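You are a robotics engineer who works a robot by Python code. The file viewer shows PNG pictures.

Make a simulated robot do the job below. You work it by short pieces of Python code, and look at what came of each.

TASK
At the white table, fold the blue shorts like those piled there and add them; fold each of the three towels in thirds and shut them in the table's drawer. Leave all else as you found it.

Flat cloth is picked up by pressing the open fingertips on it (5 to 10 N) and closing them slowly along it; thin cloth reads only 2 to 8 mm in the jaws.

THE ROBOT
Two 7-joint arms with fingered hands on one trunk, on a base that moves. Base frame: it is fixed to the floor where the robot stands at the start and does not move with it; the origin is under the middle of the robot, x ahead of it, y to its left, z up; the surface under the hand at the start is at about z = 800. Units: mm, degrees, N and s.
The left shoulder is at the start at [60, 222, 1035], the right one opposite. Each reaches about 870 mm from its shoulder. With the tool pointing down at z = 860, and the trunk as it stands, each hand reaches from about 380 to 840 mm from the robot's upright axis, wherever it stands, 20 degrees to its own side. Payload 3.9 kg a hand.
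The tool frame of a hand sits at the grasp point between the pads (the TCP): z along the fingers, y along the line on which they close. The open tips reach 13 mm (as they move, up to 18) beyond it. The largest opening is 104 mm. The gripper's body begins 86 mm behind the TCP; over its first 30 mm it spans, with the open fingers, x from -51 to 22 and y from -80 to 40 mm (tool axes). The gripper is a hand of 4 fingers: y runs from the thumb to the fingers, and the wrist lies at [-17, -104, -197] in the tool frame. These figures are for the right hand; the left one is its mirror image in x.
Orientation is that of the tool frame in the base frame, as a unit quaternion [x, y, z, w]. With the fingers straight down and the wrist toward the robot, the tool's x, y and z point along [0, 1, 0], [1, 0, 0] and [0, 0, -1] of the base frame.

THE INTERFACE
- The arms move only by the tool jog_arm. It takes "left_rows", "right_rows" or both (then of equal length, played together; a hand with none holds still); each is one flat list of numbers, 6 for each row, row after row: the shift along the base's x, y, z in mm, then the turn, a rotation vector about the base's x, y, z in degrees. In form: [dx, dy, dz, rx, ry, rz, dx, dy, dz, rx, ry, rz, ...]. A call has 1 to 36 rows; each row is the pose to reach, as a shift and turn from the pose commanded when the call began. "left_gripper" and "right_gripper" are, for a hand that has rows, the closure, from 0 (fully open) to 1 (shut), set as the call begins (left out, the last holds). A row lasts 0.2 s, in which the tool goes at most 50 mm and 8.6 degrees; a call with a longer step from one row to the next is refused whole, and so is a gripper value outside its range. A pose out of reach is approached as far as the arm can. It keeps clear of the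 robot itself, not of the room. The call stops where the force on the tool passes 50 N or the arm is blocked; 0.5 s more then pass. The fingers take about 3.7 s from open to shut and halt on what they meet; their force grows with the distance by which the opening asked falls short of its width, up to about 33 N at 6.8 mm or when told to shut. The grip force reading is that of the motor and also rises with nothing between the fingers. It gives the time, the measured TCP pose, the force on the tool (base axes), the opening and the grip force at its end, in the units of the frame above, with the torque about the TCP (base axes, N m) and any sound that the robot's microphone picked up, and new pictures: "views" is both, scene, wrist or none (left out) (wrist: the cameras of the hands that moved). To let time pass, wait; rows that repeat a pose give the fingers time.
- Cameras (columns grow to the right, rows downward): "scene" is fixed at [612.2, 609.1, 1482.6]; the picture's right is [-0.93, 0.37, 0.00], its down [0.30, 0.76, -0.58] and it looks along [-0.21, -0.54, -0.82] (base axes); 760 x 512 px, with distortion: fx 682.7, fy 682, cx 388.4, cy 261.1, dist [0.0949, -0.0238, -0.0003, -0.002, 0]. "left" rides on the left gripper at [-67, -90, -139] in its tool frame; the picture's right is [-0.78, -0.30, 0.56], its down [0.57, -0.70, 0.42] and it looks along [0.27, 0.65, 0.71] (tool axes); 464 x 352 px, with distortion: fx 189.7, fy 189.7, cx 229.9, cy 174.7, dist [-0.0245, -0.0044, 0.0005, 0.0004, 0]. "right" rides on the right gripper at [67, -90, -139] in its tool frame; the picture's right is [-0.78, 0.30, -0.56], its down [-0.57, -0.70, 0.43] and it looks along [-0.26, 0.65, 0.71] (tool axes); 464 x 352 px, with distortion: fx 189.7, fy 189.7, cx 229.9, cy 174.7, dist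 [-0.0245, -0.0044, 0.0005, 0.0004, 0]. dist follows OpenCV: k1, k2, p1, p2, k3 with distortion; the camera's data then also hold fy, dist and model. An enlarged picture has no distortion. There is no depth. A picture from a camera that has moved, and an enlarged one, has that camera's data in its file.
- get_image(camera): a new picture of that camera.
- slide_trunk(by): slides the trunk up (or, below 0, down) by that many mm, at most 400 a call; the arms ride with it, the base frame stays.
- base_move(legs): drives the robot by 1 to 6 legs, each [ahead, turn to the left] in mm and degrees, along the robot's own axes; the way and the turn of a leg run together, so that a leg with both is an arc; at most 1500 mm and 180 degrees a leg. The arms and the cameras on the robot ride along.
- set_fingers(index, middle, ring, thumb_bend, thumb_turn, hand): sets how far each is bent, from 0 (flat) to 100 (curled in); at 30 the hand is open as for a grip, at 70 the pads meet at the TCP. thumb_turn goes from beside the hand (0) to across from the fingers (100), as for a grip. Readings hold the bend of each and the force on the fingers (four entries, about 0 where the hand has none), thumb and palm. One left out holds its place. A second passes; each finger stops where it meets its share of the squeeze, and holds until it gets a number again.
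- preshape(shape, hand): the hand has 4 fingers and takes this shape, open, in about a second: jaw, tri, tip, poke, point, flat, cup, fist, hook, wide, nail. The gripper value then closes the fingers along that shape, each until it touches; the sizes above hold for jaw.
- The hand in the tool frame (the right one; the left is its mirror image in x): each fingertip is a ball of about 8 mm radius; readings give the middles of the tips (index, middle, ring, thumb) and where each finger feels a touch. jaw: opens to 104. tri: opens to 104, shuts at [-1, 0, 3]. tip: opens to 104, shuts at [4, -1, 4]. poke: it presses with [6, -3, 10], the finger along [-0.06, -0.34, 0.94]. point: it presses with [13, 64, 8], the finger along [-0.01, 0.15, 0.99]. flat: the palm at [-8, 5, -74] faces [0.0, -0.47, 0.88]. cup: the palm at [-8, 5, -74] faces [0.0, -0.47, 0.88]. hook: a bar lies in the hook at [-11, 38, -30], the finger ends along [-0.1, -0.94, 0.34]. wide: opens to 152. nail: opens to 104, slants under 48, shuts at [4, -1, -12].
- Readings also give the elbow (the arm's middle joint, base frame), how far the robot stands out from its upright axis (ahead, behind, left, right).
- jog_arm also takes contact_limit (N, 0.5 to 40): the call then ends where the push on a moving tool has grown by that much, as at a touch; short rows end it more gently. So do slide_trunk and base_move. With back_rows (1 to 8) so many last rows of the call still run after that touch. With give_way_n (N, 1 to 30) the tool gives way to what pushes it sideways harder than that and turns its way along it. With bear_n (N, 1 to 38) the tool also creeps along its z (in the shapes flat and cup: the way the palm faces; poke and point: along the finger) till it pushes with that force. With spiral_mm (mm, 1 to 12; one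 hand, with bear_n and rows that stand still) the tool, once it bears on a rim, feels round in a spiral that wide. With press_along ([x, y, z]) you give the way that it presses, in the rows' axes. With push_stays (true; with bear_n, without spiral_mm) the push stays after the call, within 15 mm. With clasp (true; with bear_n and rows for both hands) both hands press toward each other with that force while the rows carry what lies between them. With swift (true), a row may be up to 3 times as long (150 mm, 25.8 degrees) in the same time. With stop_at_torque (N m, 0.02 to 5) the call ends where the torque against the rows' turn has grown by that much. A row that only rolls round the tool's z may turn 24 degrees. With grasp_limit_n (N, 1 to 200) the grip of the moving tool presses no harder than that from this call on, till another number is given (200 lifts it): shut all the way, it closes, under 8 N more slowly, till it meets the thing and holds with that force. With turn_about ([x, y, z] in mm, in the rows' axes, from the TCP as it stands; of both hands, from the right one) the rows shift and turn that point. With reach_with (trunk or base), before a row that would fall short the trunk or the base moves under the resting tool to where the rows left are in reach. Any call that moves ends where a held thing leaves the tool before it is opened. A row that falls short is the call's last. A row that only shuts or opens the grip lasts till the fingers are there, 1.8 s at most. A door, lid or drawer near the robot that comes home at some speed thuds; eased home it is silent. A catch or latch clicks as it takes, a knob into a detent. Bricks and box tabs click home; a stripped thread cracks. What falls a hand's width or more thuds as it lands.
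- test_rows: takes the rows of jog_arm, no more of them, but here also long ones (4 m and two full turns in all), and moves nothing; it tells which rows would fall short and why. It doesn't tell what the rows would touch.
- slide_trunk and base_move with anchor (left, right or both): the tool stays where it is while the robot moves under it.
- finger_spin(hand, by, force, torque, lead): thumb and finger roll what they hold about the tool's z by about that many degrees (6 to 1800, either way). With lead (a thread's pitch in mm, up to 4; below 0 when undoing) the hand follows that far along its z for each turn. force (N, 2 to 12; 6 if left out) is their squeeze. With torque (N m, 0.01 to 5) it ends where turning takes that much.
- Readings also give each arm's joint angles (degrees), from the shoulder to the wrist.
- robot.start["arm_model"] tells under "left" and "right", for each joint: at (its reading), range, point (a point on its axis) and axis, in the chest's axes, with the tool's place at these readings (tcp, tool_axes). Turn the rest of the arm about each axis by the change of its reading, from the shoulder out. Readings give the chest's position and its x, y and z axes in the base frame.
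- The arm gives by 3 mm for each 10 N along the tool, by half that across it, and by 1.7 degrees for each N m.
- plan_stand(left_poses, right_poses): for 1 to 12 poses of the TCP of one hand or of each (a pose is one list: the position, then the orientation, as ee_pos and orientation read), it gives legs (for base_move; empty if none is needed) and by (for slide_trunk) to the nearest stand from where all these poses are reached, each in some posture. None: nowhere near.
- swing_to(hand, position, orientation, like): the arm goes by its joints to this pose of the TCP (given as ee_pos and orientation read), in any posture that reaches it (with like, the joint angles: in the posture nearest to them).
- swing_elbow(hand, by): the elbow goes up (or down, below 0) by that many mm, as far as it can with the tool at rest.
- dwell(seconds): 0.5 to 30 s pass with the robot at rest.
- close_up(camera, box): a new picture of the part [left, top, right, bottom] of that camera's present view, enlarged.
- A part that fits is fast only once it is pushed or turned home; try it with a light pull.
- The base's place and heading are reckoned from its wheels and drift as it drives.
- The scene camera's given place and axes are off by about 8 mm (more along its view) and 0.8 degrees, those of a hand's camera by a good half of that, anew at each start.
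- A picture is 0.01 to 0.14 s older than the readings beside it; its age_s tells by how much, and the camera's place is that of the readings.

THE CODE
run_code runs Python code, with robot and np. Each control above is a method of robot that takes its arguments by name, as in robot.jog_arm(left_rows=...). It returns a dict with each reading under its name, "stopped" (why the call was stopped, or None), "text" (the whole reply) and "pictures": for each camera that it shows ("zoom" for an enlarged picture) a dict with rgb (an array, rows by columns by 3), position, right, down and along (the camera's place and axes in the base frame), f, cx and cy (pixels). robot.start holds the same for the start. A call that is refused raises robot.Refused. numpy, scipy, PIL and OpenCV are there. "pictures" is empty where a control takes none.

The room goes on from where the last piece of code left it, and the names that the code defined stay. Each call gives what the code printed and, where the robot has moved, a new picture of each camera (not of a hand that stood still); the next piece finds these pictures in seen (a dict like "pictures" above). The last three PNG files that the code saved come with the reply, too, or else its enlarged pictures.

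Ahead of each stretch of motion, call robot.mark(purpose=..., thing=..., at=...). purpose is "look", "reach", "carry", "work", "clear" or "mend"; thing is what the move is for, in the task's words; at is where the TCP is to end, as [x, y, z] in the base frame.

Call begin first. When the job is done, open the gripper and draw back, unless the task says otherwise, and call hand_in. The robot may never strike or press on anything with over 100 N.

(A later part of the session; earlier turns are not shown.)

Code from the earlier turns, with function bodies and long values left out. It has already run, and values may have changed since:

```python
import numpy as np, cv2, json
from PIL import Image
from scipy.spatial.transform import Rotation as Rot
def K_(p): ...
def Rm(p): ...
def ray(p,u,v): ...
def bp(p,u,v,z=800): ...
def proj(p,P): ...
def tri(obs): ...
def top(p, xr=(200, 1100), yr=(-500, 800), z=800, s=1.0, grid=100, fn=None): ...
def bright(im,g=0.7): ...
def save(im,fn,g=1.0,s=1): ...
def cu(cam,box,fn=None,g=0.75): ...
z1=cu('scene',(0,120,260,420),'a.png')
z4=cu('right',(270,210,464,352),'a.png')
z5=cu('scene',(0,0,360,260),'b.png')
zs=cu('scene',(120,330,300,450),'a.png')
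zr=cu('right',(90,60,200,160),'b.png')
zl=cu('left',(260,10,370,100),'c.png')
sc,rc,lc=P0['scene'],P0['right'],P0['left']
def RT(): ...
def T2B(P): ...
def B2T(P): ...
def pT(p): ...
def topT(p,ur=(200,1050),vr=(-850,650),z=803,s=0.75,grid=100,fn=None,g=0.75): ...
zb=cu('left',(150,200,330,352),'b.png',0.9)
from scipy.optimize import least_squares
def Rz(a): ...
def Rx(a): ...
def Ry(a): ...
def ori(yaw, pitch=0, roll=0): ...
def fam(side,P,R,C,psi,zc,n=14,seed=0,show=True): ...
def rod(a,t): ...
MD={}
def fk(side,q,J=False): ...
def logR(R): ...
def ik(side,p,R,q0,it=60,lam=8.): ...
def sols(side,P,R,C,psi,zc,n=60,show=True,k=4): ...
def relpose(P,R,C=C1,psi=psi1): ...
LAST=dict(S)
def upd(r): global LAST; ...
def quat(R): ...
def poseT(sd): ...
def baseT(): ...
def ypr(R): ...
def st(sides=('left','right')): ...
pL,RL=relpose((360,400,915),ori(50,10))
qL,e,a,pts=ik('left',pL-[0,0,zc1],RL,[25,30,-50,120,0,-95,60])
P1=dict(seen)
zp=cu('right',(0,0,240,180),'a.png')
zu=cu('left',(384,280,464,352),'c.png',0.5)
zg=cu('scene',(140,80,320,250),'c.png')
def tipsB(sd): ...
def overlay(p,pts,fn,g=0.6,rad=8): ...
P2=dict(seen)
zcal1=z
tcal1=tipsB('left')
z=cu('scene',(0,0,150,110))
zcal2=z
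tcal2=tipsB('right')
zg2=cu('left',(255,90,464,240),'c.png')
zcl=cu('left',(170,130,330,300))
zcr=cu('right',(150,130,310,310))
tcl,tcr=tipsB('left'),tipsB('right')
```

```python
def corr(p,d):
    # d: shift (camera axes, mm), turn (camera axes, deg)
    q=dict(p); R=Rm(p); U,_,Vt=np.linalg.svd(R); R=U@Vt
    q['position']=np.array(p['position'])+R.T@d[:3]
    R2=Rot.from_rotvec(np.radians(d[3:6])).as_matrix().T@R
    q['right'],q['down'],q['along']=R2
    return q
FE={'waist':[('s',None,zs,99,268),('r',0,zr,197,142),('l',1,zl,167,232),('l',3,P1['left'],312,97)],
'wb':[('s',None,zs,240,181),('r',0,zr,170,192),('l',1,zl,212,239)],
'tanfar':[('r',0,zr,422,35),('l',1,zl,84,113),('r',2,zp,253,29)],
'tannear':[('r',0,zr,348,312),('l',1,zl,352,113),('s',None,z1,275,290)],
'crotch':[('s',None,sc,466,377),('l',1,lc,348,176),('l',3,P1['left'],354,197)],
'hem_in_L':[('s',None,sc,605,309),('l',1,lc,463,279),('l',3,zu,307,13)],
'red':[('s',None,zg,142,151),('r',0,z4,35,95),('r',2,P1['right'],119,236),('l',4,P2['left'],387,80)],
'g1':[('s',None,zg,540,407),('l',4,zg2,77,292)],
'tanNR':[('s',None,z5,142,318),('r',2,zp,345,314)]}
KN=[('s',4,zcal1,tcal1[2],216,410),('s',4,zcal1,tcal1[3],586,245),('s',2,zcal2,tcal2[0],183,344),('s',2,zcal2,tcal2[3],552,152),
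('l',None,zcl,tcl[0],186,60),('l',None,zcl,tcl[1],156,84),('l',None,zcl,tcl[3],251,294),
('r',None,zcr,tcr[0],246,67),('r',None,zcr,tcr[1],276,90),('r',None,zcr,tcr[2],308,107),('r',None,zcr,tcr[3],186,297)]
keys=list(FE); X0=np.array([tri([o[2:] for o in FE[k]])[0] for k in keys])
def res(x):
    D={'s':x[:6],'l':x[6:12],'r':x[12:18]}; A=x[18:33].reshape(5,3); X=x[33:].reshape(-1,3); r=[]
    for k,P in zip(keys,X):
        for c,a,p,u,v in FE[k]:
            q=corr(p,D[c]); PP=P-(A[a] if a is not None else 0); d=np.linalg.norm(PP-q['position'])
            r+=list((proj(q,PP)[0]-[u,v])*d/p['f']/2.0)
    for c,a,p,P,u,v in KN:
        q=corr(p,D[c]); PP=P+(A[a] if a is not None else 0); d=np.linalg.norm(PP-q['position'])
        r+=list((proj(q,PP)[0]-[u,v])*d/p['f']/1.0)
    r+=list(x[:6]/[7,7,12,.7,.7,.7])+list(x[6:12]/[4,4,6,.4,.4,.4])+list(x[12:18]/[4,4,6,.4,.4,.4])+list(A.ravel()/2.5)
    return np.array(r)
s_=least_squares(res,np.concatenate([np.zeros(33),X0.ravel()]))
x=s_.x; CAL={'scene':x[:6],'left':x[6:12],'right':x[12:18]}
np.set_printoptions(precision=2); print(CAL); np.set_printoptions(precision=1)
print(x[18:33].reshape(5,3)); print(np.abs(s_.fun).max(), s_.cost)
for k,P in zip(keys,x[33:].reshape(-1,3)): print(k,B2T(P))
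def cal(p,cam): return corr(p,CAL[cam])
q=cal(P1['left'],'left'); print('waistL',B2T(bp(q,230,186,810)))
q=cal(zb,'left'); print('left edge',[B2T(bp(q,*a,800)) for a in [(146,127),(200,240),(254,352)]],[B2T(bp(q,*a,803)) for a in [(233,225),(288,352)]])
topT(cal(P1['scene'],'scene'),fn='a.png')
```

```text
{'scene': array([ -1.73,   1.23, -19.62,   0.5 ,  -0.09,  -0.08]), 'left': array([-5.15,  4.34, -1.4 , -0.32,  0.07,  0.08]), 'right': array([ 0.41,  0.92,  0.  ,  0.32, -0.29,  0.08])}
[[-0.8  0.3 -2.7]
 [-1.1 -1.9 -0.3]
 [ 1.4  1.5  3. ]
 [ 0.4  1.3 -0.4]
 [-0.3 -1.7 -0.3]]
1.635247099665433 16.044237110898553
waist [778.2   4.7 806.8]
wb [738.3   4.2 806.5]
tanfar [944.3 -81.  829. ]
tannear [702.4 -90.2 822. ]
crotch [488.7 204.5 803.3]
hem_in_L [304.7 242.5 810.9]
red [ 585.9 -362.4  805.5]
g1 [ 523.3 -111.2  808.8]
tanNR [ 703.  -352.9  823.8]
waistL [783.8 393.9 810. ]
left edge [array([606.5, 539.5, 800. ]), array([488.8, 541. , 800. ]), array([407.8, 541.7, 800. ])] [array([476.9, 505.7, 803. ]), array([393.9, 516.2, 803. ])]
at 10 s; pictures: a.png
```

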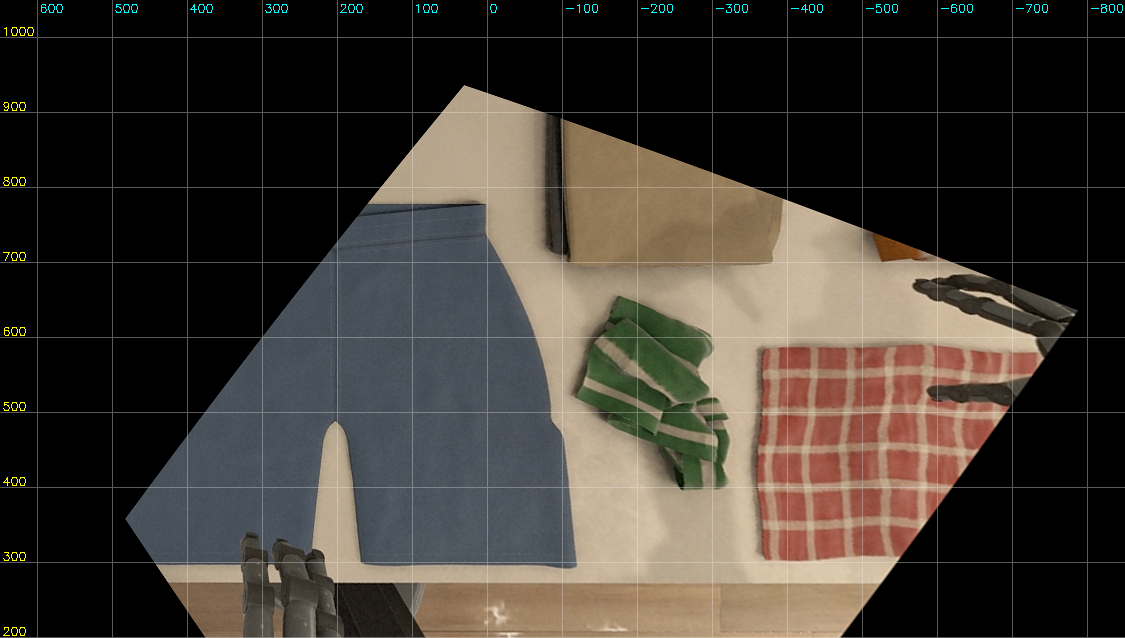

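```python
st()
robot.mark(purpose='reach',thing='blue shorts',at=T2B((335,485,808)).tolist())
r=upd(robot.base_move(legs=[[60,8],[0,55.5]])); st(); print(LAST['stands out'])
```

```text
t 10.4 stopped None base [ 0. -1.] -16.6 chest z 1149.4
  left [509.2 -81.7 915.3] ypr [-13.  10.  -0.] F [ 0.   0.1 -0.1] w 103.7 gf 0.0 ff [0.0, 0.0, 0.0, 0.0, 0.0, 0.1] elb [329. 280. 951.] q [ 30.  36. -51. 130.   4. -96.  68.]
  right [ 624.2 -431.9  914.7] ypr [ 2.  0. -0.] F [-0.1  0.  -0.2] w 103.7 gf 0.0 ff [0.1, 0.0, 0.0, 0.1, 0.1, 0.1] elb [ 172. -460. 1052.] q [ 49.  48. -37.  83.  56. -64.  16.]
t 14.1 stopped None base [ 55. -13.] 47.5 chest z 1149.5
  left [358.1 406.1 915.5] ypr [50. 10. -0.] F [-0.1  0.   0. ] w 103.7 gf 0.1 ff [0.0, 0.1, 0.1, 0.0, 0.0, 0.0] elb [-46. 406. 951.] q [ 30.  36. -51. 130.   4. -96.  68.]
  right [723.1 353.1 914.8] ypr [65. -0. -0.] F [ 0.1 -0.4  0.1] w 103.7 gf 0.2 ff [0.0, 0.1, 0.0, 0.0, 0.0, 0.1] elb [ 547.  -62. 1052.] q [ 49.  48. -37.  83.  56. -65.  16.]
[800.0, 240.0, 430.0, 470.0]
at 14 s; pictures: scene, right, left
```

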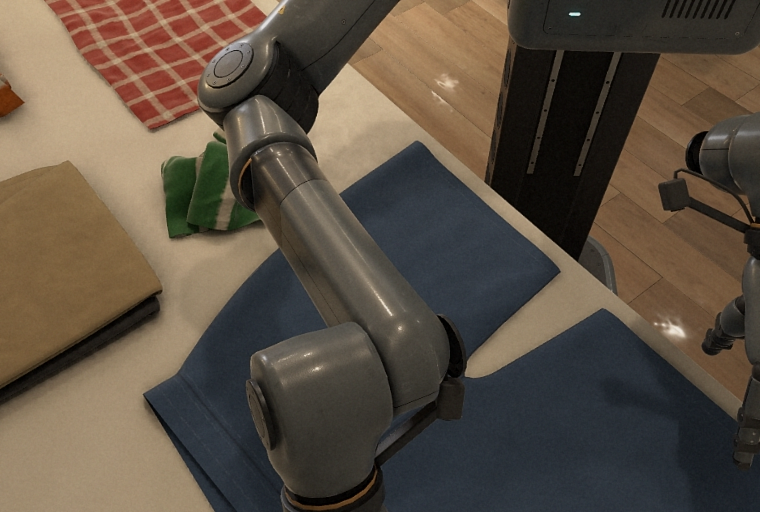

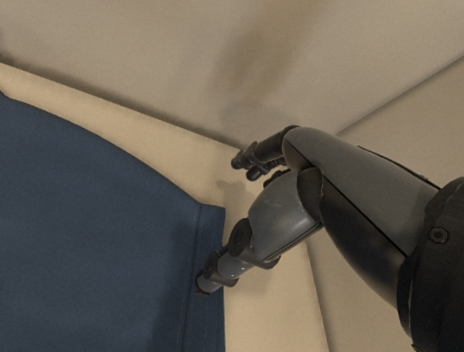

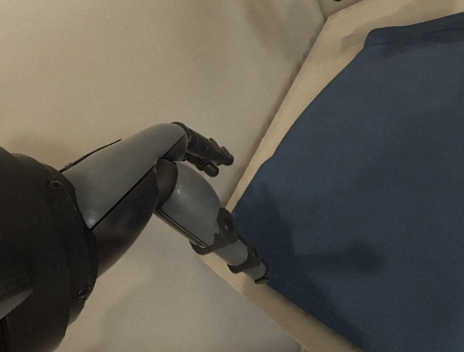

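```python
P3=dict(seen)
topT(cal(P3['left'],'left'),ur=(200,850),vr=(250,620),z=802,s=1.4,grid=50,fn='a.png',g=0.6)
topT(cal(P3['right'],'right'),ur=(400,1050),vr=(250,620),z=804,s=1.4,grid=50,fn='b.png',g=0.6)
ql=cal(P3['left'],'left'); qr=cal(P3['right'],'right')
np.set_printoptions(precision=3)
for p,uv in ((qr,(400,94)),(qr,(460,58)),(ql,(321,10))):
    print(B2T(p['position']),B2T(ray(p,*uv)))
np.set_printoptions(precision=1)
z=cu('scene',(660,280,760,480)); overlay(cal(z,'scene'),tipsB('left'),'c.png')
```

```text
[ 625.614  298.986 1054.033] [ 0.82   0.572 -0.012]
[ 625.614  298.986 1054.033] [0.812 0.56  0.164]
[ 331.781  278.518 1039.388] [ 0.881  0.374 -0.29 ]
at 14 s; pictures: a.png, b.png, c.png
```

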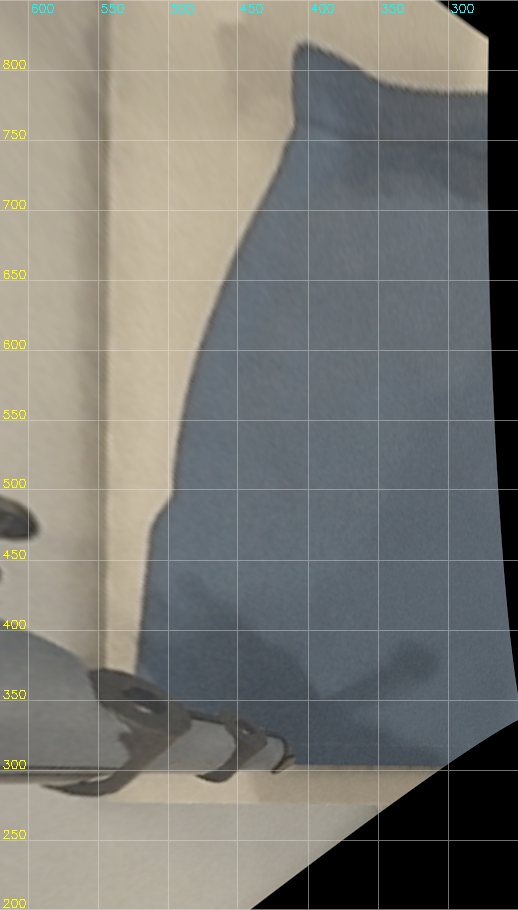

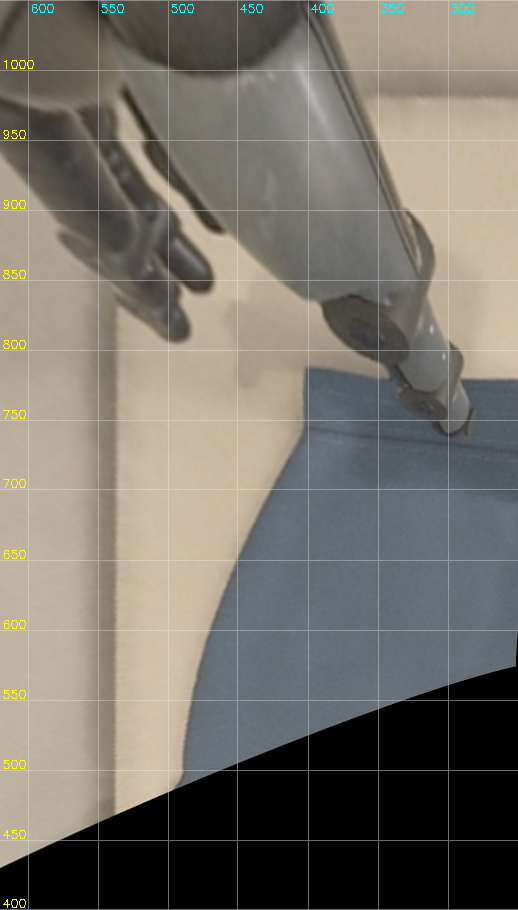

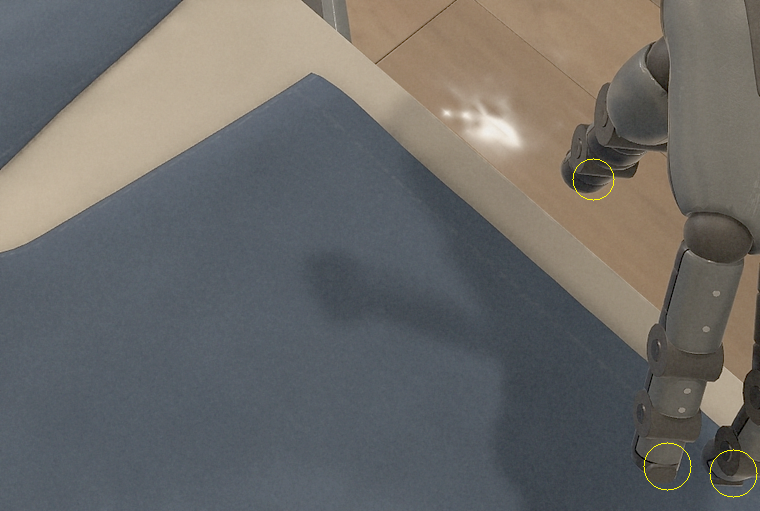

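```python
from scipy.spatial.transform import Slerp
from scipy.interpolate import PchipInterpolator
def mkpath(wp,step=35,ang=7,nmin=2,ease=True,n=None):
    # wp: dict side -> list of (P,R) in table frame (same count); returns dict side -> list of poses
    full={sd:[poseT(sd)]+[(np.array(P,float),R) for P,R in w] for sd,w in wp.items()}
    m=len(next(iter(full.values())))
    seg=np.zeros(m-1)
    for sd,w in full.items():
        for i in range(m-1):
            seg[i]=max(seg[i],np.linalg.norm(w[i+1][0]-w[i][0])/step,np.degrees(np.linalg.norm(logR(w[i+1][1]@w[i][1].T)))/ang,1e-3)
    t=np.concatenate([[0],np.cumsum(seg)])
    N=n or max(nmin,int(np.ceil(t[-1]*1.05))+(1 if ease and t[-1]>2 else 0))
    while True:
        w_=np.ones(N)
        if ease and N>=4: w_[0]=0.55;w_[-1]=0.45
        s=np.minimum(np.cumsum(w_)/w_.sum()*t[-1],t[-1]); out={}; ok=True
        for sd,w in full.items():
            Ps=PchipInterpolator(t,np.array([a for a,b in w]))(s); Rs=Slerp(t,Rot.from_matrix([b for a,b in w]))(s).as_matrix()
            out[sd]=list(zip(Ps,Rs)); seq=[w[0]]+out[sd]
            for a,b in zip(seq[:-1],seq[1:]):
                if np.linalg.norm(a[0]-b[0])>48.5 or np.degrees(np.linalg.norm(logR(a[1]@b[1].T)))>8.3: ok=False
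        if ok: return out
        N+=1
def torows(sd,poses):
    P0_,R0_=poseT(sd); rows=[]
    for P,R in poses:
        rows+=list(T2B(P-P0_))+list(np.degrees(T2B(logR(R@R0_.T))))
    return [float(x) for x in rows]
def go(left=None,right=None,lg=None,rg=None,step=35,ang=7,hold=0,n=None,test=False,ease=True,**kw):
    wp={}
    if left is not None: wp['left']=left
    if right is not None: wp['right']=right
    pth=mkpath(wp,step,ang,n=n,ease=ease)
    for sd in pth: pth[sd]+= [pth[sd][-1]]*hold
    N=len(next(iter(pth.values())))
    if test:
        idx=np.unique(np.linspace(0,N-1,min(N,36)).round().astype(int))
        r=robot.test_rows(**{sd+'_rows':torows(sd,[pth[sd][i] for i in idx]) for sd in pth}); print(N,'rows:',r['text']); return r
    chunks=int(np.ceil(N/36)); k=int(np.ceil(N/chunks))
    for c in range(chunks):
        a={sd+'_rows':torows(sd,pth[sd][c*k:(c+1)*k]) for sd in pth}
        if lg is not None and c==0: a['left_gripper']=lg
        if rg is not None and c==0: a['right_gripper']=rg
        r=upd(robot.jog_arm(**a,**kw))
        if r['stopped']: print('STOPPED',r['stopped']); break
    extra(r); return r
def extra(r):
    for l in r['text'].split('\n'):
        if not any(l.startswith(k) for k in ('time','left_','right_','trunk travel','robot x','stands out','chest ')): print('  >',l)
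def still(sides,n,lg=None,rg=None,**kw):
    a={sd+'_rows':[0.]*6*n for sd in sides}
    if lg is not None: a['left_gripper']=lg
    if rg is not None: a['right_gripper']=rg
    r=upd(robot.jog_arm(**a,**kw)); extra(r); return r
def cl(w): return float(np.clip(1-w/104.,0,1))
def mark(purpose,thing,P): robot.mark(purpose=purpose,thing=thing,at=[float(x) for x in T2B(P)])
L=[((346,440,875),ori(66,3)),((340,470,835),ori(78))]
Rr=[((742,372,875),ori(72)),((750,380,842),ori(76))]
go(L,Rr,test=True)
mark('reach','blue shorts',(340,487,818))
go(L,Rr,lg=cl(42),rg=cl(50),step=14,ang=3,views='both'); st()
```

```text
6 rows: every row is in reach
left fingertips at the last pose, as now bent (base frame): [[203.0, 606.0, 832.0], [180.0, 605.0, 831.0], [156.0, 604.0, 835.0], [200.0, 486.0, 834.0]]
right fingertips at the last pose, as now bent (base frame): [[600.0, 633.0, 839.0], [623.0, 635.0, 838.0], [647.0, 636.0, 842.0], [616.0, 514.0, 841.0]]
  > left joints allow a turn about the tool's z of: [270.0, -20.0]
  > right joints allow a turn about the tool's z of: [100.0, -20.0]
t 16.9 stopped None base [ 55. -13.] 47.4 chest z 1149.9
  left [340.2 470.1 834.5] ypr [78.  0.  0.] F [ 0.   0.  -0.1] w 41.9 gf 0.2 ff [0.0, 0.0, 0.0, 0.0, 0.1, 0.0] elb [-31. 384. 931.] q [  28.   30.  -46.  112.    4. -103.   83.]
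  right [749.8 379.7 841.8] ypr [76.  0.  0.] F [-0.5 -0.2  0. ] w 49.6 gf 0.0 ff [0.0, 0.1, 0.0, 0.0, 0.1, 0.1] elb [ 532.  -10. 1046.] q [ 54.  39. -39.  60.  65. -56.  -9.]
at 17 s; pictures: scene, right, left
```

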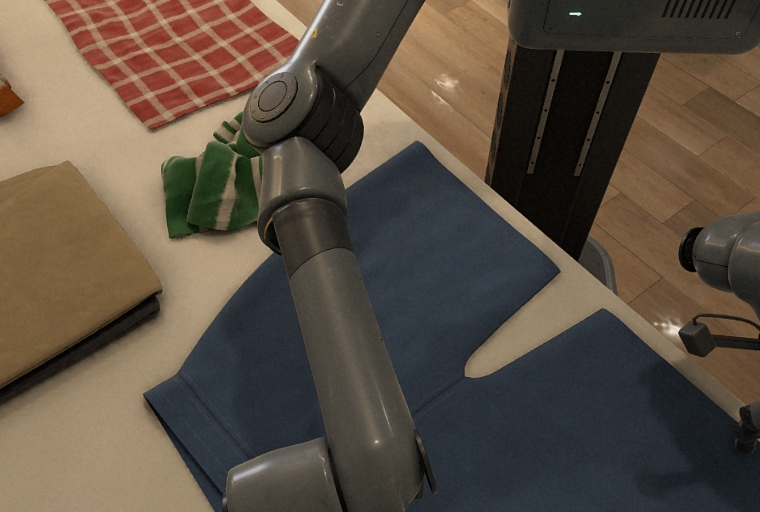

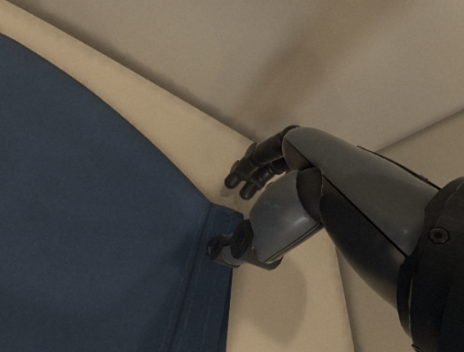

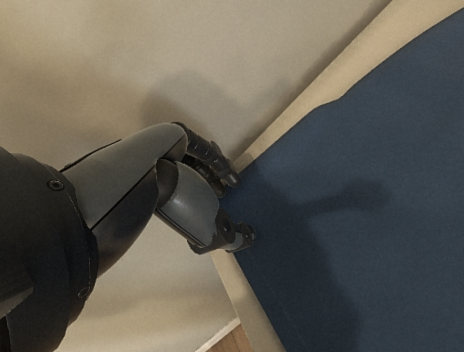

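```python
def tipsT(sd): return B2T(tipsB(sd))
def handtop(sd,p=None,fn='a.png',z=802,w=130,s=3,g=0.6,c=None):
    p=cal(p or seen[sd],sd); P,_=poseT(sd)
    if c is not None: P=c
    ur=(round(P[0]-w),round(P[0]+w)); vr=(round(P[1]-w),round(P[1]+w))
    im=bright(top(pT(p),ur,vr,z,s,50),g)
    for t in tipsT(sd): cv2.circle(im,(int((vr[1]-t[1])*s),int((ur[1]-t[0])*s)),int(8*s),(255,255,0),1)
    Image.fromarray(im).save(fn)
handtop('left',fn='a.png'); handtop('right',fn='b.png',z=810)
print(tipsT('left'),tipsT('right'),LAST['stands out'])
```

```text
[[355.  496.3 830.1]
 [335.7 500.6 830.5]
 [314.9 505.2 834.6]
 [334.3 441.4 831.7]] [[748.4 412.9 838.4]
 [768.4 408.7 838.1]
 [788.9 403.4 842.3]
 [741.4 346.9 839.4]] [830.0, 240.0, 410.0, 420.0]
at 17 s; pictures: a.png, b.png
```

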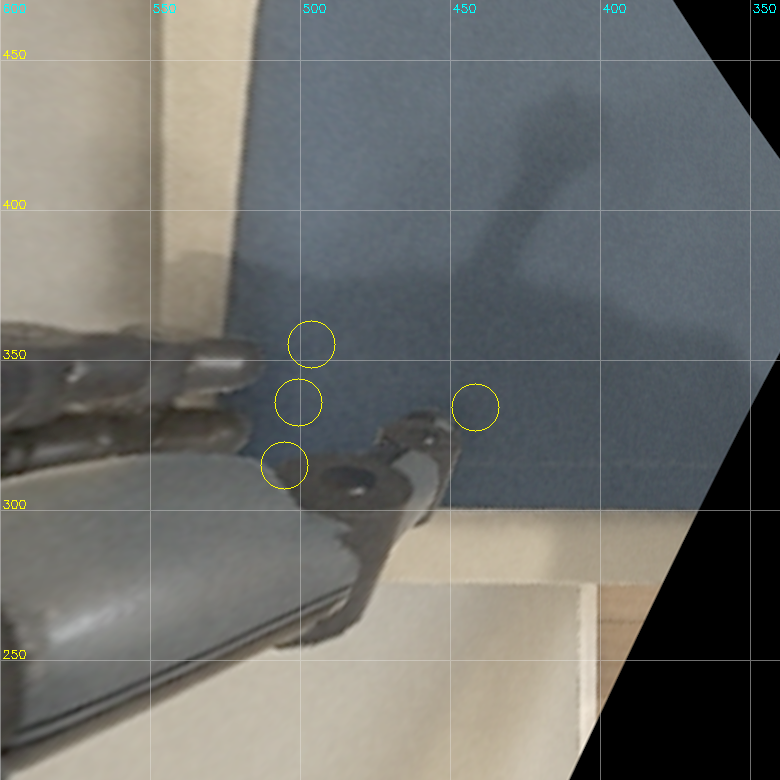

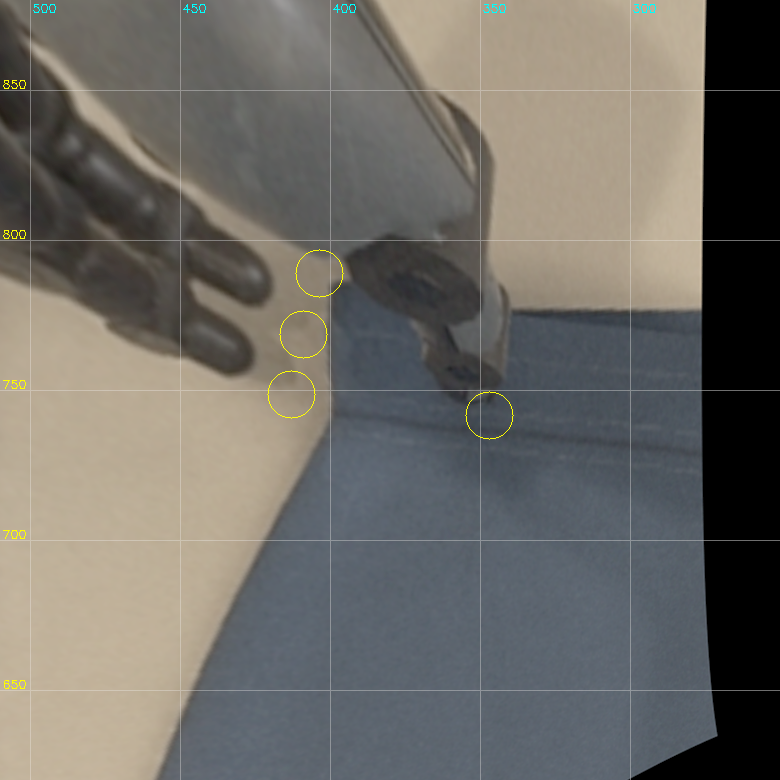

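```python
r=go([((340,489,822),ori(79))],[((746,379,822),ori(78))],step=8,contact_limit=5); st()
r=still(('left','right'),6,bear_n=7); st()
```

```text
> left joints allow a turn about the tool's z of: [260.0, -40.0]
  > right joints allow a turn about the tool's z of: [100.0, -20.0]
t 18.4 stopped None base [ 55. -13.] 47.4 chest z 1149.9
  left [340.  488.8 822. ] ypr [79. -0.  0.] F [ 0.1 -0.   0.1] w 41.9 gf 0.0 ff [0.1, 0.0, 0.0, 0.0, 0.0, 0.1] elb [-33. 385. 932.] q [  28.   30.  -46.  109.    4. -100.   83.]
  right [746.1 379.2 822. ] ypr [78. -0. -0.] F [ 0.  -0.2 -0.2] w 49.6 gf 0.1 ff [0.0, 0.1, 0.0, 0.0, 0.0, 0.0] elb [ 529.   -8. 1040.] q [ 53.  37. -40.  58.  66. -54. -13.]
  > left joints allow a turn about the tool's z of: [260.0, -30.0]
  > right joints allow a turn about the tool's z of: [100.0, -20.0]
t 19.8 stopped None base [ 55. -13.] 47.5 chest z 1150.0
  left [339.8 488.9 814.7] ypr [79.  0. -0.] F [0.1 0.1 6.6] w 42.2 gf 0.2 ff [0.0, 0.0, 0.0, 0.0, 0.0, 0.1] elb [-33. 384. 930.] q [ 27.  30. -46. 108.   4. -99.  83.]
  right [745.9 379.5 812.7] ypr [78. -0. -0.] F [0.3 0.3 6.5] w 49.6 gf 0.1 ff [0.1, 0.0, 0.0, 0.0, 0.0, 0.1] elb [ 526.   -3. 1038.] q [ 53.  36. -40.  56.  66. -53. -14.]
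at 20 s; pictures: scene, right, left
```

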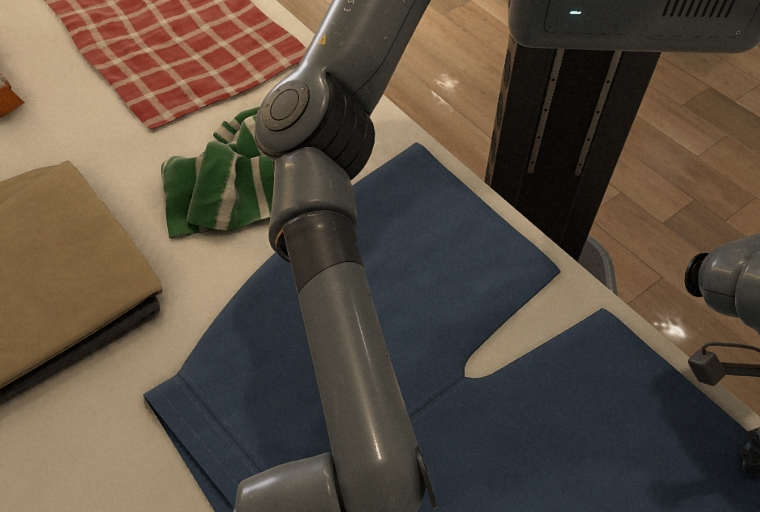

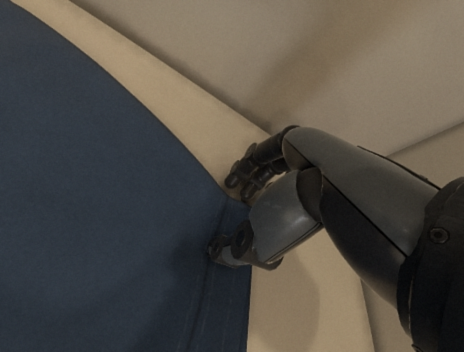

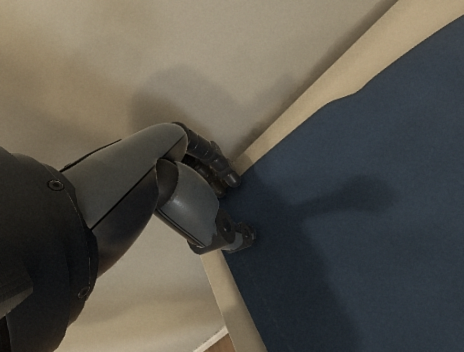

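```python
mark('work','blue shorts',(340,489,815))
r=still(('left','right'),11,lg=1,rg=1,bear_n=7); st()
print(r['text'])
z=cu('left',(170,130,290,270),'a.png',0.5); z=cu('right',(180,140,300,280),'b.png',0.5)
```

```text
> left joints allow a turn about the tool's z of: [260.0, -30.0]
  > right joints allow a turn about the tool's z of: [100.0, -20.0]
t 24.2 stopped None base [ 55. -13.] 47.4 chest z 1149.9
  left [340.4 487.8 815.7] ypr [79. -0. -0.] F [ 1.4 -0.4  6.6] w 0.0 gf 32.5 ff [0.0, 0.1, 0.0, 0.0, 0.1, 0.0] elb [-33. 384. 930.] q [ 27.  30. -46. 108.   4. -99.  83.]
  right [745.4 379.1 812.1] ypr [78. -0. -0.] F [-1.7 -2.7  8.7] w 0.0 gf 33.2 ff [0.0, 0.1, 0.0, 0.0, 0.1, 0.0] elb [ 526.   -3. 1037.] q [ 53.  36. -40.  56.  66. -53. -14.]
time: 24.2
left_ee_pos: [190.8, 563.4, 815.7]
left_orientation: [-0.048, 0.999, 0.0, 0.003]
left_contact_force: [1.5, 0.0, 6.6]
left_mean force: [1.32, -0.28, 7.02]
left_torque: [-0.06, -0.02, 0.02]
left_width: 0.0
left_grip_force: 32.5
left_shape: jaw
left_bend: [71.0, 72.0, 72.0, 64.0, 100.0]
left_finger forces: [0.0, 0.1, 0.0, 0.0, 0.1, 0.0]
left_fingertips: [[-7.1, 1.8, 2.7], [10.8, 0.9, 4.8], [28.5, 0.1, 1.3], [-1.3, -14.6, 2.0]]
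left_joint angles: [27.2, 29.9, -46.0, 107.7, 3.7, -98.7, 83.2]
left_elbow: [-138.9, 359.1, 930.1]
right_ee_pos: [610.0, 572.0, 812.1]
right_orientation: [-0.036, 0.999, -0.001, 0.003]
right_contact_force: [-0.9, -3.1, 8.7]
right_mean force: [-0.98, -2.34, 6.46]
right_torque: [-0.12, 0.03, -0.02]
right_width: 0.0
right_grip_force: 33.2
right_shape: jaw
right_bend: [71.0, 71.0, 72.0, 62.0, 100.0]
right_finger forces: [0.0, 0.1, 0.0, 0.0, 0.1, 0.0]
right_fingertips: [[6.8, -0.3, 2.8], [-10.9, 1.8, 4.6], [-28.8, 0.2, -0.1], [-0.1, -17.0, 2.1]]
right_joint angles: [53.1, 36.1, -40.0, 55.8, 66.1, -53.1, -14.2]
right_elbow: [505.9, 144.0, 1037.0]
left joints allow a turn about the tool's z of: [260.0, -30.0]
right joints allow a turn about the tool's z of: [100.0, -20.0]
trunk travel left (down, up): [-602.0, 338.0]
robot x, y, heading: [56.8, 3.3, 63.6]
stands out: [810.0, 240.0, 410.0, 410.0]
chest position: [58.6, 2.3, 1149.9]
chest axes: [[0.4455, 0.8953, 0.0021], [-0.8953, 0.4455, 0.0001], [-0.0008, -0.002, 1.0]]
at 24 s; pictures: scene, right, left, a.png, b.png
```

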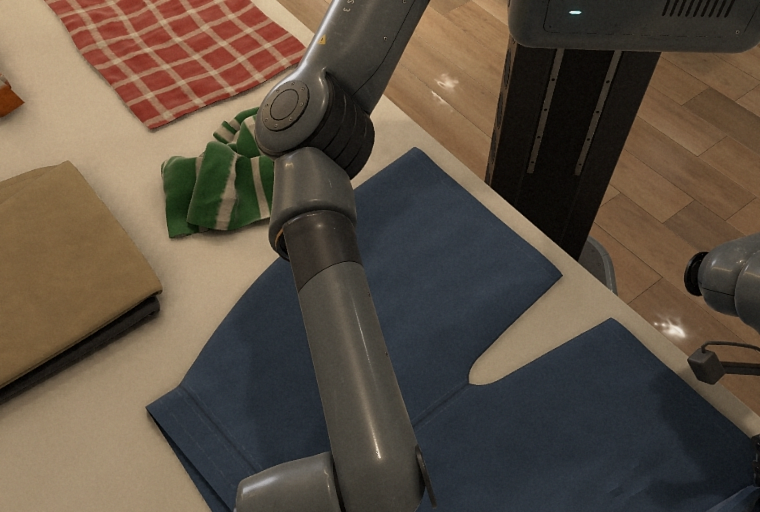

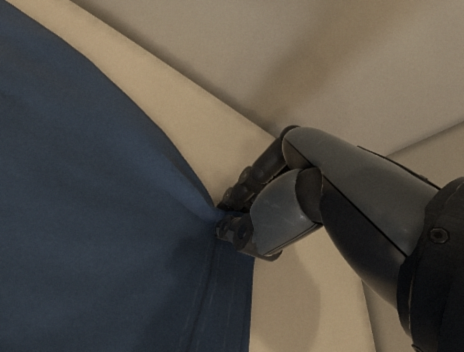

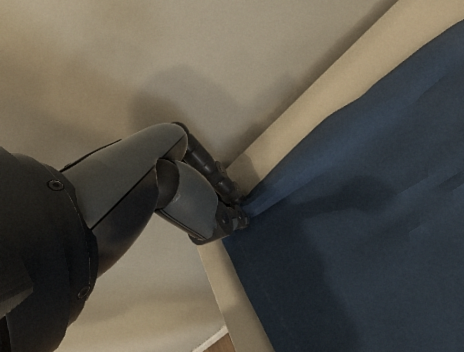

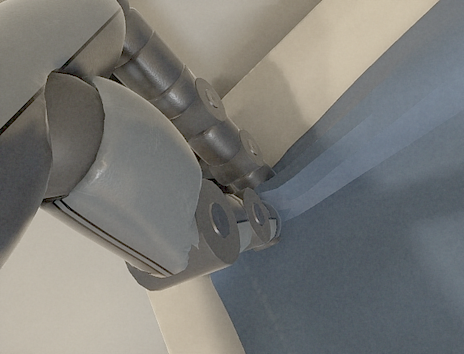

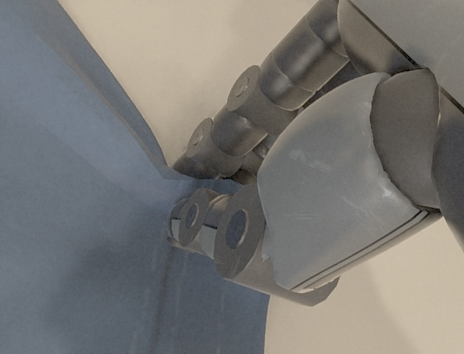

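```python
def scT(u,v,z=803,p=None): return B2T(bp(cal(p or seen['scene'],'scene'),u,v,z))
print([scT(*q).round() for q in [(471,383),(414,148),(562,275),(612,318),(147,407),(300,511)]])
def sim(sd,wps,C=None,psi=None,zc=None,q0=None,show=True,start=None):
    C0,ps0=baseT(); C=C0 if C is None else C; psi=ps0 if psi is None else psi; zc=LAST['chest position'][2] if zc is None else zc
    q=np.array(LAST[sd+'_joint angles'] if q0 is None else q0,float); Rc=Rz(psi); o=np.array([C[0],C[1],zc])
    Pp,Rp,_=fk(sd,q); Pp=Rc@Pp+o; Rp=Rc@Rp
    for P,R in wps:
        P=np.array(P,float); w=logR(R@Rp.T); n=int(max(np.linalg.norm(P-Pp)/25,np.degrees(np.linalg.norm(w))/6))+1
        for i in range(1,n+1):
            Pi=Pp+(P-Pp)*i/n; Ri=cv2.Rodrigues(w*i/n)[0]@Rp
            q,e,a,pts=ik(sd,Rc.T@(Pi-o),Rc.T@Ri,q)
        Pp,Rp=P,R
        if show: print(sd,P,ypr(R).round(),q.round(),'err %.0f %.0f'%(e,a),'elb',(Rc@pts[3]+o).round(),'wr(rob)',pts[5].round())
    return q
L1=[((340,445,880),ori(62)),((340,350,965),ori(25,10)),((340,240,1020),ori(-10,20))]
R1=[((746,352,850),ori(78,5)),((746,295,900),ori(75,18)),((746,228,935),ori(70,30))]
qa=sim('left',L1); qb=sim('right',R1)
go(L1,R1,test=True)
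L2=[((340,240,1020),ori(-10,20)),((340,110,985),ori(-10,10)),((340,5,900),ori(0,5)),((340,-55,832),ori(10,0))]
R2=[((746,228,935),ori(70,30)),((746,155,915),ori(68,35)),((746,92,868),ori(68,35)),((746,52,830),ori(68,35))]
sim('left',L2,(-25,-62),17,1150,qa); sim('right',R2,(-25,-62),17,1150,qb);
```

```text
[array([489., 214., 803.]), array([ 308., -108.,  803.]), array([303., 174., 803.]), array([302., 253., 803.]), array([782.,  20., 803.]), array([713., 212., 803.])]
left [340. 445. 880.] [62. -0.  0.] [  29.   33.  -45.  121.   10. -101.   71.] err 0 0 elb [-43. 397. 943.] wr(rob) [424.  90. -73.]
left [340. 350. 965.] [25. 10.  0.] [ 20.  25. -38. 141.  10. -96.  36.] err 0 0 elb [-45. 349. 905.] wr(rob) [339. 104. -10.]
left [ 340.  240. 1020.] [-10.  20.   0.] [  11.  -16.  -34.  141.   11. -108.  -12.] err 19 4 elb [ 60. 177. 885.] wr(rob) [328.  92.  29.]
right [746. 352. 850.] [78.  5. -0.] [ 46.  45. -35.  71.  67. -53. -11.] err 0 0 elb [ 536.  -59. 1032.] wr(rob) [ 640. -338. -113.]
right [746. 295. 900.] [75. 18.  0.] [ 29.  57. -23.  93.  67. -43.  -5.] err 0 0 elb [ 529. -158. 1024.] wr(rob) [ 560. -389.  -95.]
right [746. 228. 935.] [70. 30.  0.] [  8.  64.  -9. 108.  66. -30.  -1.] err 0 0 elb [ 495. -242. 1024.] wr(rob) [ 477. -433.  -97.]
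15 rows: left hand would fall short: row 12, 13, 14, 15 (row 12: the arm would meet the robot's body; short by 7.0 mm and 2.0 degrees; another posture of the arm reaches the last pose; with reach_with the robot looks for a place from which the rows are in reach)
left fingertips at the last pose, as now bent (base frame): [[261.0, 320.0, 1013.0], [260.0, 337.0, 1012.0], [256.0, 355.0, 1015.0], [245.0, 325.0, 1008.0]]
right fingertips at the last pose, as now bent (base frame): [[646.0, 430.0, 927.0], [664.0, 430.0, 925.0], [682.0, 426.0, 929.0], [652.0, 414.0, 919.0]]
left [ 340.  240. 1020.] [-10.  20.   0.] [  19.  -16.    4.  141.    6. -110.  -22.] err 50 5 elb [109. 124. 894.] wr(rob) [357. 260.  20.]
left [340. 110. 985.] [-10.  10.   0.] [   6.  -16.  -35.  141.  -18. -110.   -5.] err 17 5 elb [ 51.  93. 880.] wr(rob) [307. 113.  19.]
left [340.   5. 900.] [0. 5. 0.] [-15. -12. -60. 130. -38. -90.  16.] err 0 0 elb [-50.  73. 878.] wr(rob) [258.   9. -63.]
left [340. -55. 832.] [10. -0.  0.] [-18. -15. -64. 113. -47. -85.  35.] err 0 0 elb [-58.  55. 885.] wr(rob) [ 250.  -71. -122.]
right [746. 228. 935.] [70. 30.  0.] [ 83.   5. -24.  10.  96. -41. -65.] err 14 0 elb [ 373.  -96. 1139.] wr(rob) [ 709. -104. -101.]
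right [746. 155. 915.] [68. 35. -0.] [ 81.  16. -69.  12. 156. -44. -81.] err 11 3 elb [ 394. -142. 1123.] wr(rob) [ 709. -188. -136.]
right [746.  92. 868.] [68. 35. -0.] [ 74.  21. -63.  12. 156. -49. -89.] err 13 4 elb [ 399. -174. 1099.] wr(rob) [ 695. -251. -186.]
right [746.  52. 830.] [68. 35. -0.] [ 69.  23. -60.  12. 156. -51. -94.] err 10 3 elb [ 398. -194. 1080.] wr(rob) [ 677. -289. -225.]
at 24 s; pictures: scene
```

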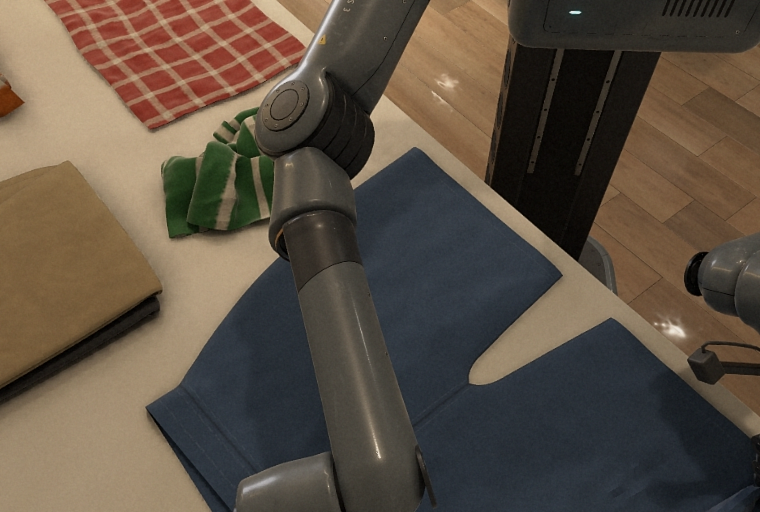

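```python
def boxd(P,lo,hi):
    d=np.maximum(np.maximum(lo-P,P-hi),0); return np.linalg.norm(d,axis=-1)
def bodyclear(sd,q):
    P,R,pts=fk(sd,q); sg=1 if sd=='left' else -1
    cam=P+R@np.array([-sg*67,-90,-139.])
    pp=[pts[3]+(pts[5]-pts[3])*t for t in np.linspace(0,1,6)]+[pts[6],P+R@np.array([0,-20,-90.]),cam,P]
    rr=np.array([60,55,50,50,50,55,55,50,28,25]); pp=np.array(pp)
    d=boxd(pp,np.array([-120,-125,-160.]),np.array([135,125,120.]))-rr
    d2=np.linalg.norm(pp-np.array([70,-sg*200,10.]),axis=1)-rr-85
    d3=boxd(pp,np.array([-200,-80,-900.]),np.array([-30,80,0.]))-rr
    return np.minimum(np.minimum(d,d2),d3)
def soft(sd,wps,C=None,psi=None,zc=None,q0=None,show=True,wo=0.3,zmin=880):
    C0,ps0=baseT(); C=C0 if C is None else C; psi=ps0 if psi is None else psi; zc=LAST['chest position'][2] if zc is None else zc
    q=np.array(LAST[sd+'_joint angles'] if q0 is None else q0,float); Rc=Rz(psi); o=np.array([C[0],C[1],zc]); rg=MD[sd][3]; out=[]
    for P,R in wps:
        p=Rc.T@(np.array(P,float)-o); Rr=Rc.T@R; qp=q.copy()
        def f(q):
            PP,RR,pts=fk(sd,q)
            return np.concatenate([PP-p,wo*np.degrees(logR(RR@Rr.T)),0.03*(q-qp),np.maximum(0,rg[:,0]+12-q),np.maximum(0,q-rg[:,1]+10),0.5*np.maximum(0,40-bodyclear(sd,q)),[0.5*max(0,zmin-pts[3][2]-zc),0.5*max(0,(Rc@pts[3]+o)[1]-470)]])
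        q=least_squares(f,q).x; PP,RR,pts=fk(sd,q); out.append((np.array(P,float),Rc@RR))
        if show: print(sd,np.array(P),ypr(Rc@RR).round(),q.round(),'err %.0f clr %.0f'%(np.linalg.norm(PP-p),bodyclear(sd,q).min()),'elb',(Rc@pts[3]+o).round())
    return q,out
LW=[((340,350,965),ori(45)),((340,220,1030),ori(30)),((340,110,985),ori(30)),((340,5,900),ori(30)),((340,-55,832),ori(30))]
RW=[((746,295,900),ori(78,10)),((746,220,938),ori(78,15)),((746,155,915),ori(78,25)),((746,92,868),ori(78,30)),((746,52,830),ori(78,30))]
for C,psi,zc in [(None,None,1300),((10,-45),27,1300),((-10,-60),25,1270)]:
    print(C,psi,zc); soft('left',LW,C,psi,zc); soft('right',RW,C,psi,zc)
```

```text
None None 1300
left [340 350 965] [45. -0.  0.] [ 23.  35. -59. 126.   4. -90.  69.] err 0 clr 119 elb [ -70.  381. 1078.]
left [ 340  220 1030] [30.  1. -0.] [  20.   18.  -65.  134.   -6. -103.   55.] err 0 clr 48 elb [ -23.  314. 1038.]
left [340 110 985] [26. -9. -5.] [  28.   13.  -79.  128.    5. -103.   72.] err 0 clr 39 elb [  21.  316. 1048.]
left [340   5 900] [ 31. -25.   5.] [ 71.  -3. -99. 106.  52. -88. 110.] err 1 clr 38 elb [ 191.  316. 1188.]
left [340 -55 832] [29. -1. -2.] [  40.  -11. -115.   91.    3.  -93.  112.] err 0 clr 40 elb [ 118.  239. 1072.]
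right [746 295 900] [78. 10.  0.] [ 32.  46. -32.  73.  70. -40. -21.] err 0 clr 237 elb [ 514. -109. 1140.]
right [746 220 938] [78. 15.  0.] [ 17.  57. -21.  90.  78. -38. -24.] err 0 clr 271 elb [ 504. -196. 1152.]
right [746 155 915] [77. 24. -0.] [  1.  53.  -5.  91.  93. -36. -48.] err 0 clr 268 elb [ 459. -242. 1125.]
right [746  92 868] [78. 29. -0.] [ -5.  44.   7.  82. 106. -44. -72.] err 0 clr 247 elb [ 422. -247. 1094.]
right [746  52 830] [78. 30. -0.] [ -5.  41.  11.  73. 110. -51. -83.] err 0 clr 239 elb [ 415. -241. 1085.]
(10, -45) 27 1300
left [340 350 965] [45. -0.  0.] [  7.  49. -39. 131.   6. -88.  73.] err 0 clr 158 elb [ -70.  392. 1099.]
left [ 340  220 1030] [31.  1.  3.] [   1.   11.  -44.  135.  -23. -103.   40.] err 0 clr 40 elb [ -22.  230. 1013.]
left [340 110 985] [28. -0. -2.] [  16.   25.  -68.  133.  -12. -103.   74.] err 0 clr 40 elb [  16.  310. 1040.]
left [340   5 900] [30. -3. -0.] [  16.   10.  -81.  110.  -18. -101.   85.] err 0 clr 40 elb [  42.  239. 1022.]
left [340 -55 832] [30. -0. -0.] [ 15.   1. -89.  92. -22. -94.  95.] err 0 clr 65 elb [  52.  197. 1020.]
right [746 295 900] [ 69.  20. -14.] [ 65.   6. -60.  21.  81. -13. -32.] err 1 clr 159 elb [ 399.  -42. 1189.]
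right [746 220 938] [77. 15. -0.] [ 63.  22. -47.  35.  97. -41. -52.] err 0 clr 198 elb [ 444. -114. 1203.]
right [746 155 915] [78. 25.  0.] [ 48.  32. -36.  48. 106. -41. -66.] err 0 clr 208 elb [ 437. -191. 1160.]
right [746  92 868] [77. 29. -0.] [ 42.  31. -25.  41. 114. -47. -85.] err 0 clr 202 elb [ 423. -208. 1138.]
right [746  52 830] [77. 29. -1.] [ 44.  28. -18.  27. 114. -53. -98.] err 0 clr 198 elb [ 425. -194. 1141.]
(-10, -60) 25 1270
left [340 350 965] [45. -0.  0.] [  8.  48. -33. 131.  10. -91.  69.] err 0 clr 175 elb [ -67.  382. 1071.]
left [ 340  220 1030] [31.  4.  3.] [   3.    7.  -39.  136.  -24. -104.   34.] err 1 clr 39 elb [-14. 204. 982.]
left [340 110 985] [27.  1. -3.] [  10.   19.  -59.  134.  -16. -103.   62.] err 0 clr 40 elb [ -5. 261. 995.]
left [340   5 900] [30. -0. -0.] [  15.    9.  -76.  113.  -21. -103.   80.] err 0 clr 40 elb [ 30. 220. 991.]
left [340 -55 832] [30. -0. -0.] [ 14.   2. -82.  96. -23. -96.  89.] err 0 clr 59 elb [ 36. 183. 989.]
right [746 295 900] [ 70.  30. -23.] [ 66.   1. -55.  17.  87.  -0. -48.] err 5 clr 151 elb [ 365.  -50. 1162.]
right [746 220 938] [75. 17. -4.] [ 71.  15. -45.  22.  97. -39. -56.] err 0 clr 187 elb [ 412.  -94. 1201.]
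right [746 155 915] [78. 25.  0.] [ 60.  24. -34.  31. 107. -46. -72.] err 0 clr 201 elb [ 422. -159. 1166.]
right [746  92 868] [77. 29. -1.] [ 53.  26. -25.  27. 113. -51. -88.] err 0 clr 200 elb [ 416. -187. 1142.]
right [746  52 830] [76. 29. -2.] [ 51.  25. -18.  22. 111. -52. -96.] err 0 clr 198 elb [ 412. -191. 1134.]
at 24 s; pictures: none, as the robot has not moved
```

```python
st()
mark('work','blue shorts',(340,-55,832))
L1=[((340,470,840),ori(75)),((340,430,895),ori(58)),((340,375,945),ori(40,8))]
R1=[((746,367,830),ori(78,2)),((746,345,860),ori(78,5)),((746,312,888),ori(78,10))]
go(L1,R1,step=20,ang=4,views='both'); st()
```

```text
t 24.2 stopped None base [ 55. -13.] 47.4 chest z 1149.9
  left [340.4 487.8 815.7] ypr [79. -0. -0.] F [ 1.4 -0.4  6.6] w 0.0 gf 32.5 ff [0.0, 0.1, 0.0, 0.0, 0.1, 0.0] elb [-33. 384. 930.] q [ 27.  30. -46. 108.   4. -99.  83.]
  right [745.4 379.1 812.1] ypr [78. -0. -0.] F [-1.7 -2.7  8.7] w 0.0 gf 33.2 ff [0.0, 0.1, 0.0, 0.0, 0.1, 0.0] elb [ 526.   -3. 1037.] q [ 53.  36. -40.  56.  66. -53. -14.]
  > left joints allow a turn about the tool's z of: [260.0, -20.0]
  > right joints allow a turn about the tool's z of: [150.0, -60.0]
t 27.2 stopped None base [ 55. -13.] 47.4 chest z 1149.4
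  left [339.6 375.7 940.1] ypr [40.  8.  0.] F [ 0.9 -0.2 -0.7] w 0.0 gf 33.0 ff [0.0, 0.0, 0.1, 0.1, 0.0, 0.0] elb [-58. 406. 950.] q [ 28.  38. -47. 138.  10. -97.  60.]
  right [746.7 312.7 882.4] ypr [78. 10.  0.] F [-1.4 -0.2 -0.7] w 0.0 gf 33.2 ff [0.0, 0.0, 0.1, 0.0, 0.1, 0.0] elb [ 539. -118. 1029.] q [ 37.  53. -28.  85.  69. -52. -10.]
at 27 s; pictures: scene, right, left
```

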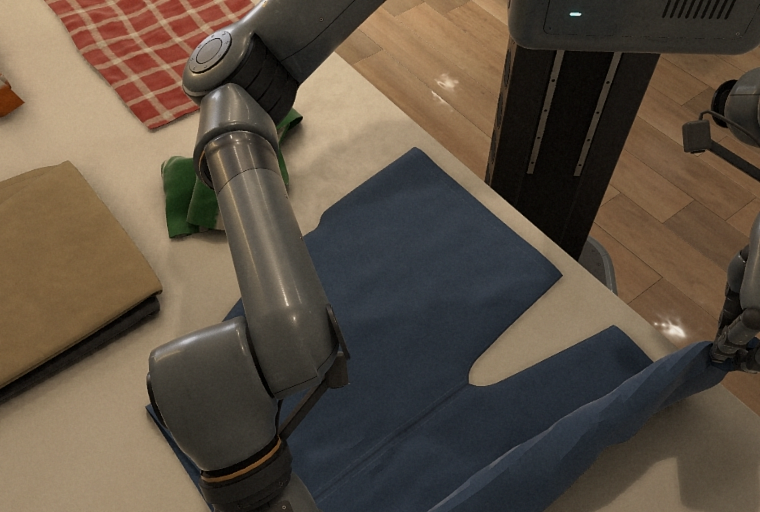

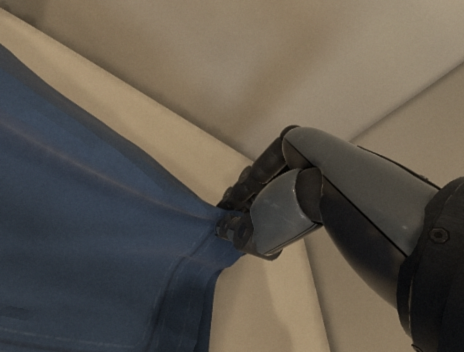

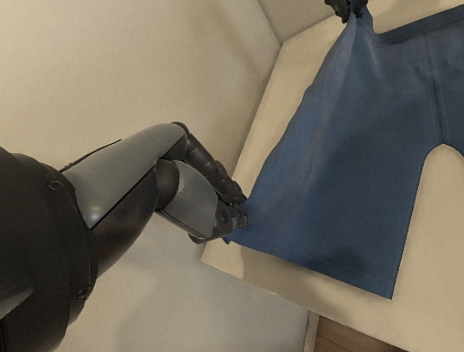

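```python
z=cu('scene',(560,300,760,470),'a.png',0.5); z=cu('left',(280,0,464,150),'b.png',0.5); z=cu('left',(190,170,430,330),'c.png',0.5)
```

```text
at 28 s; pictures: a.png, b.png, c.png
```

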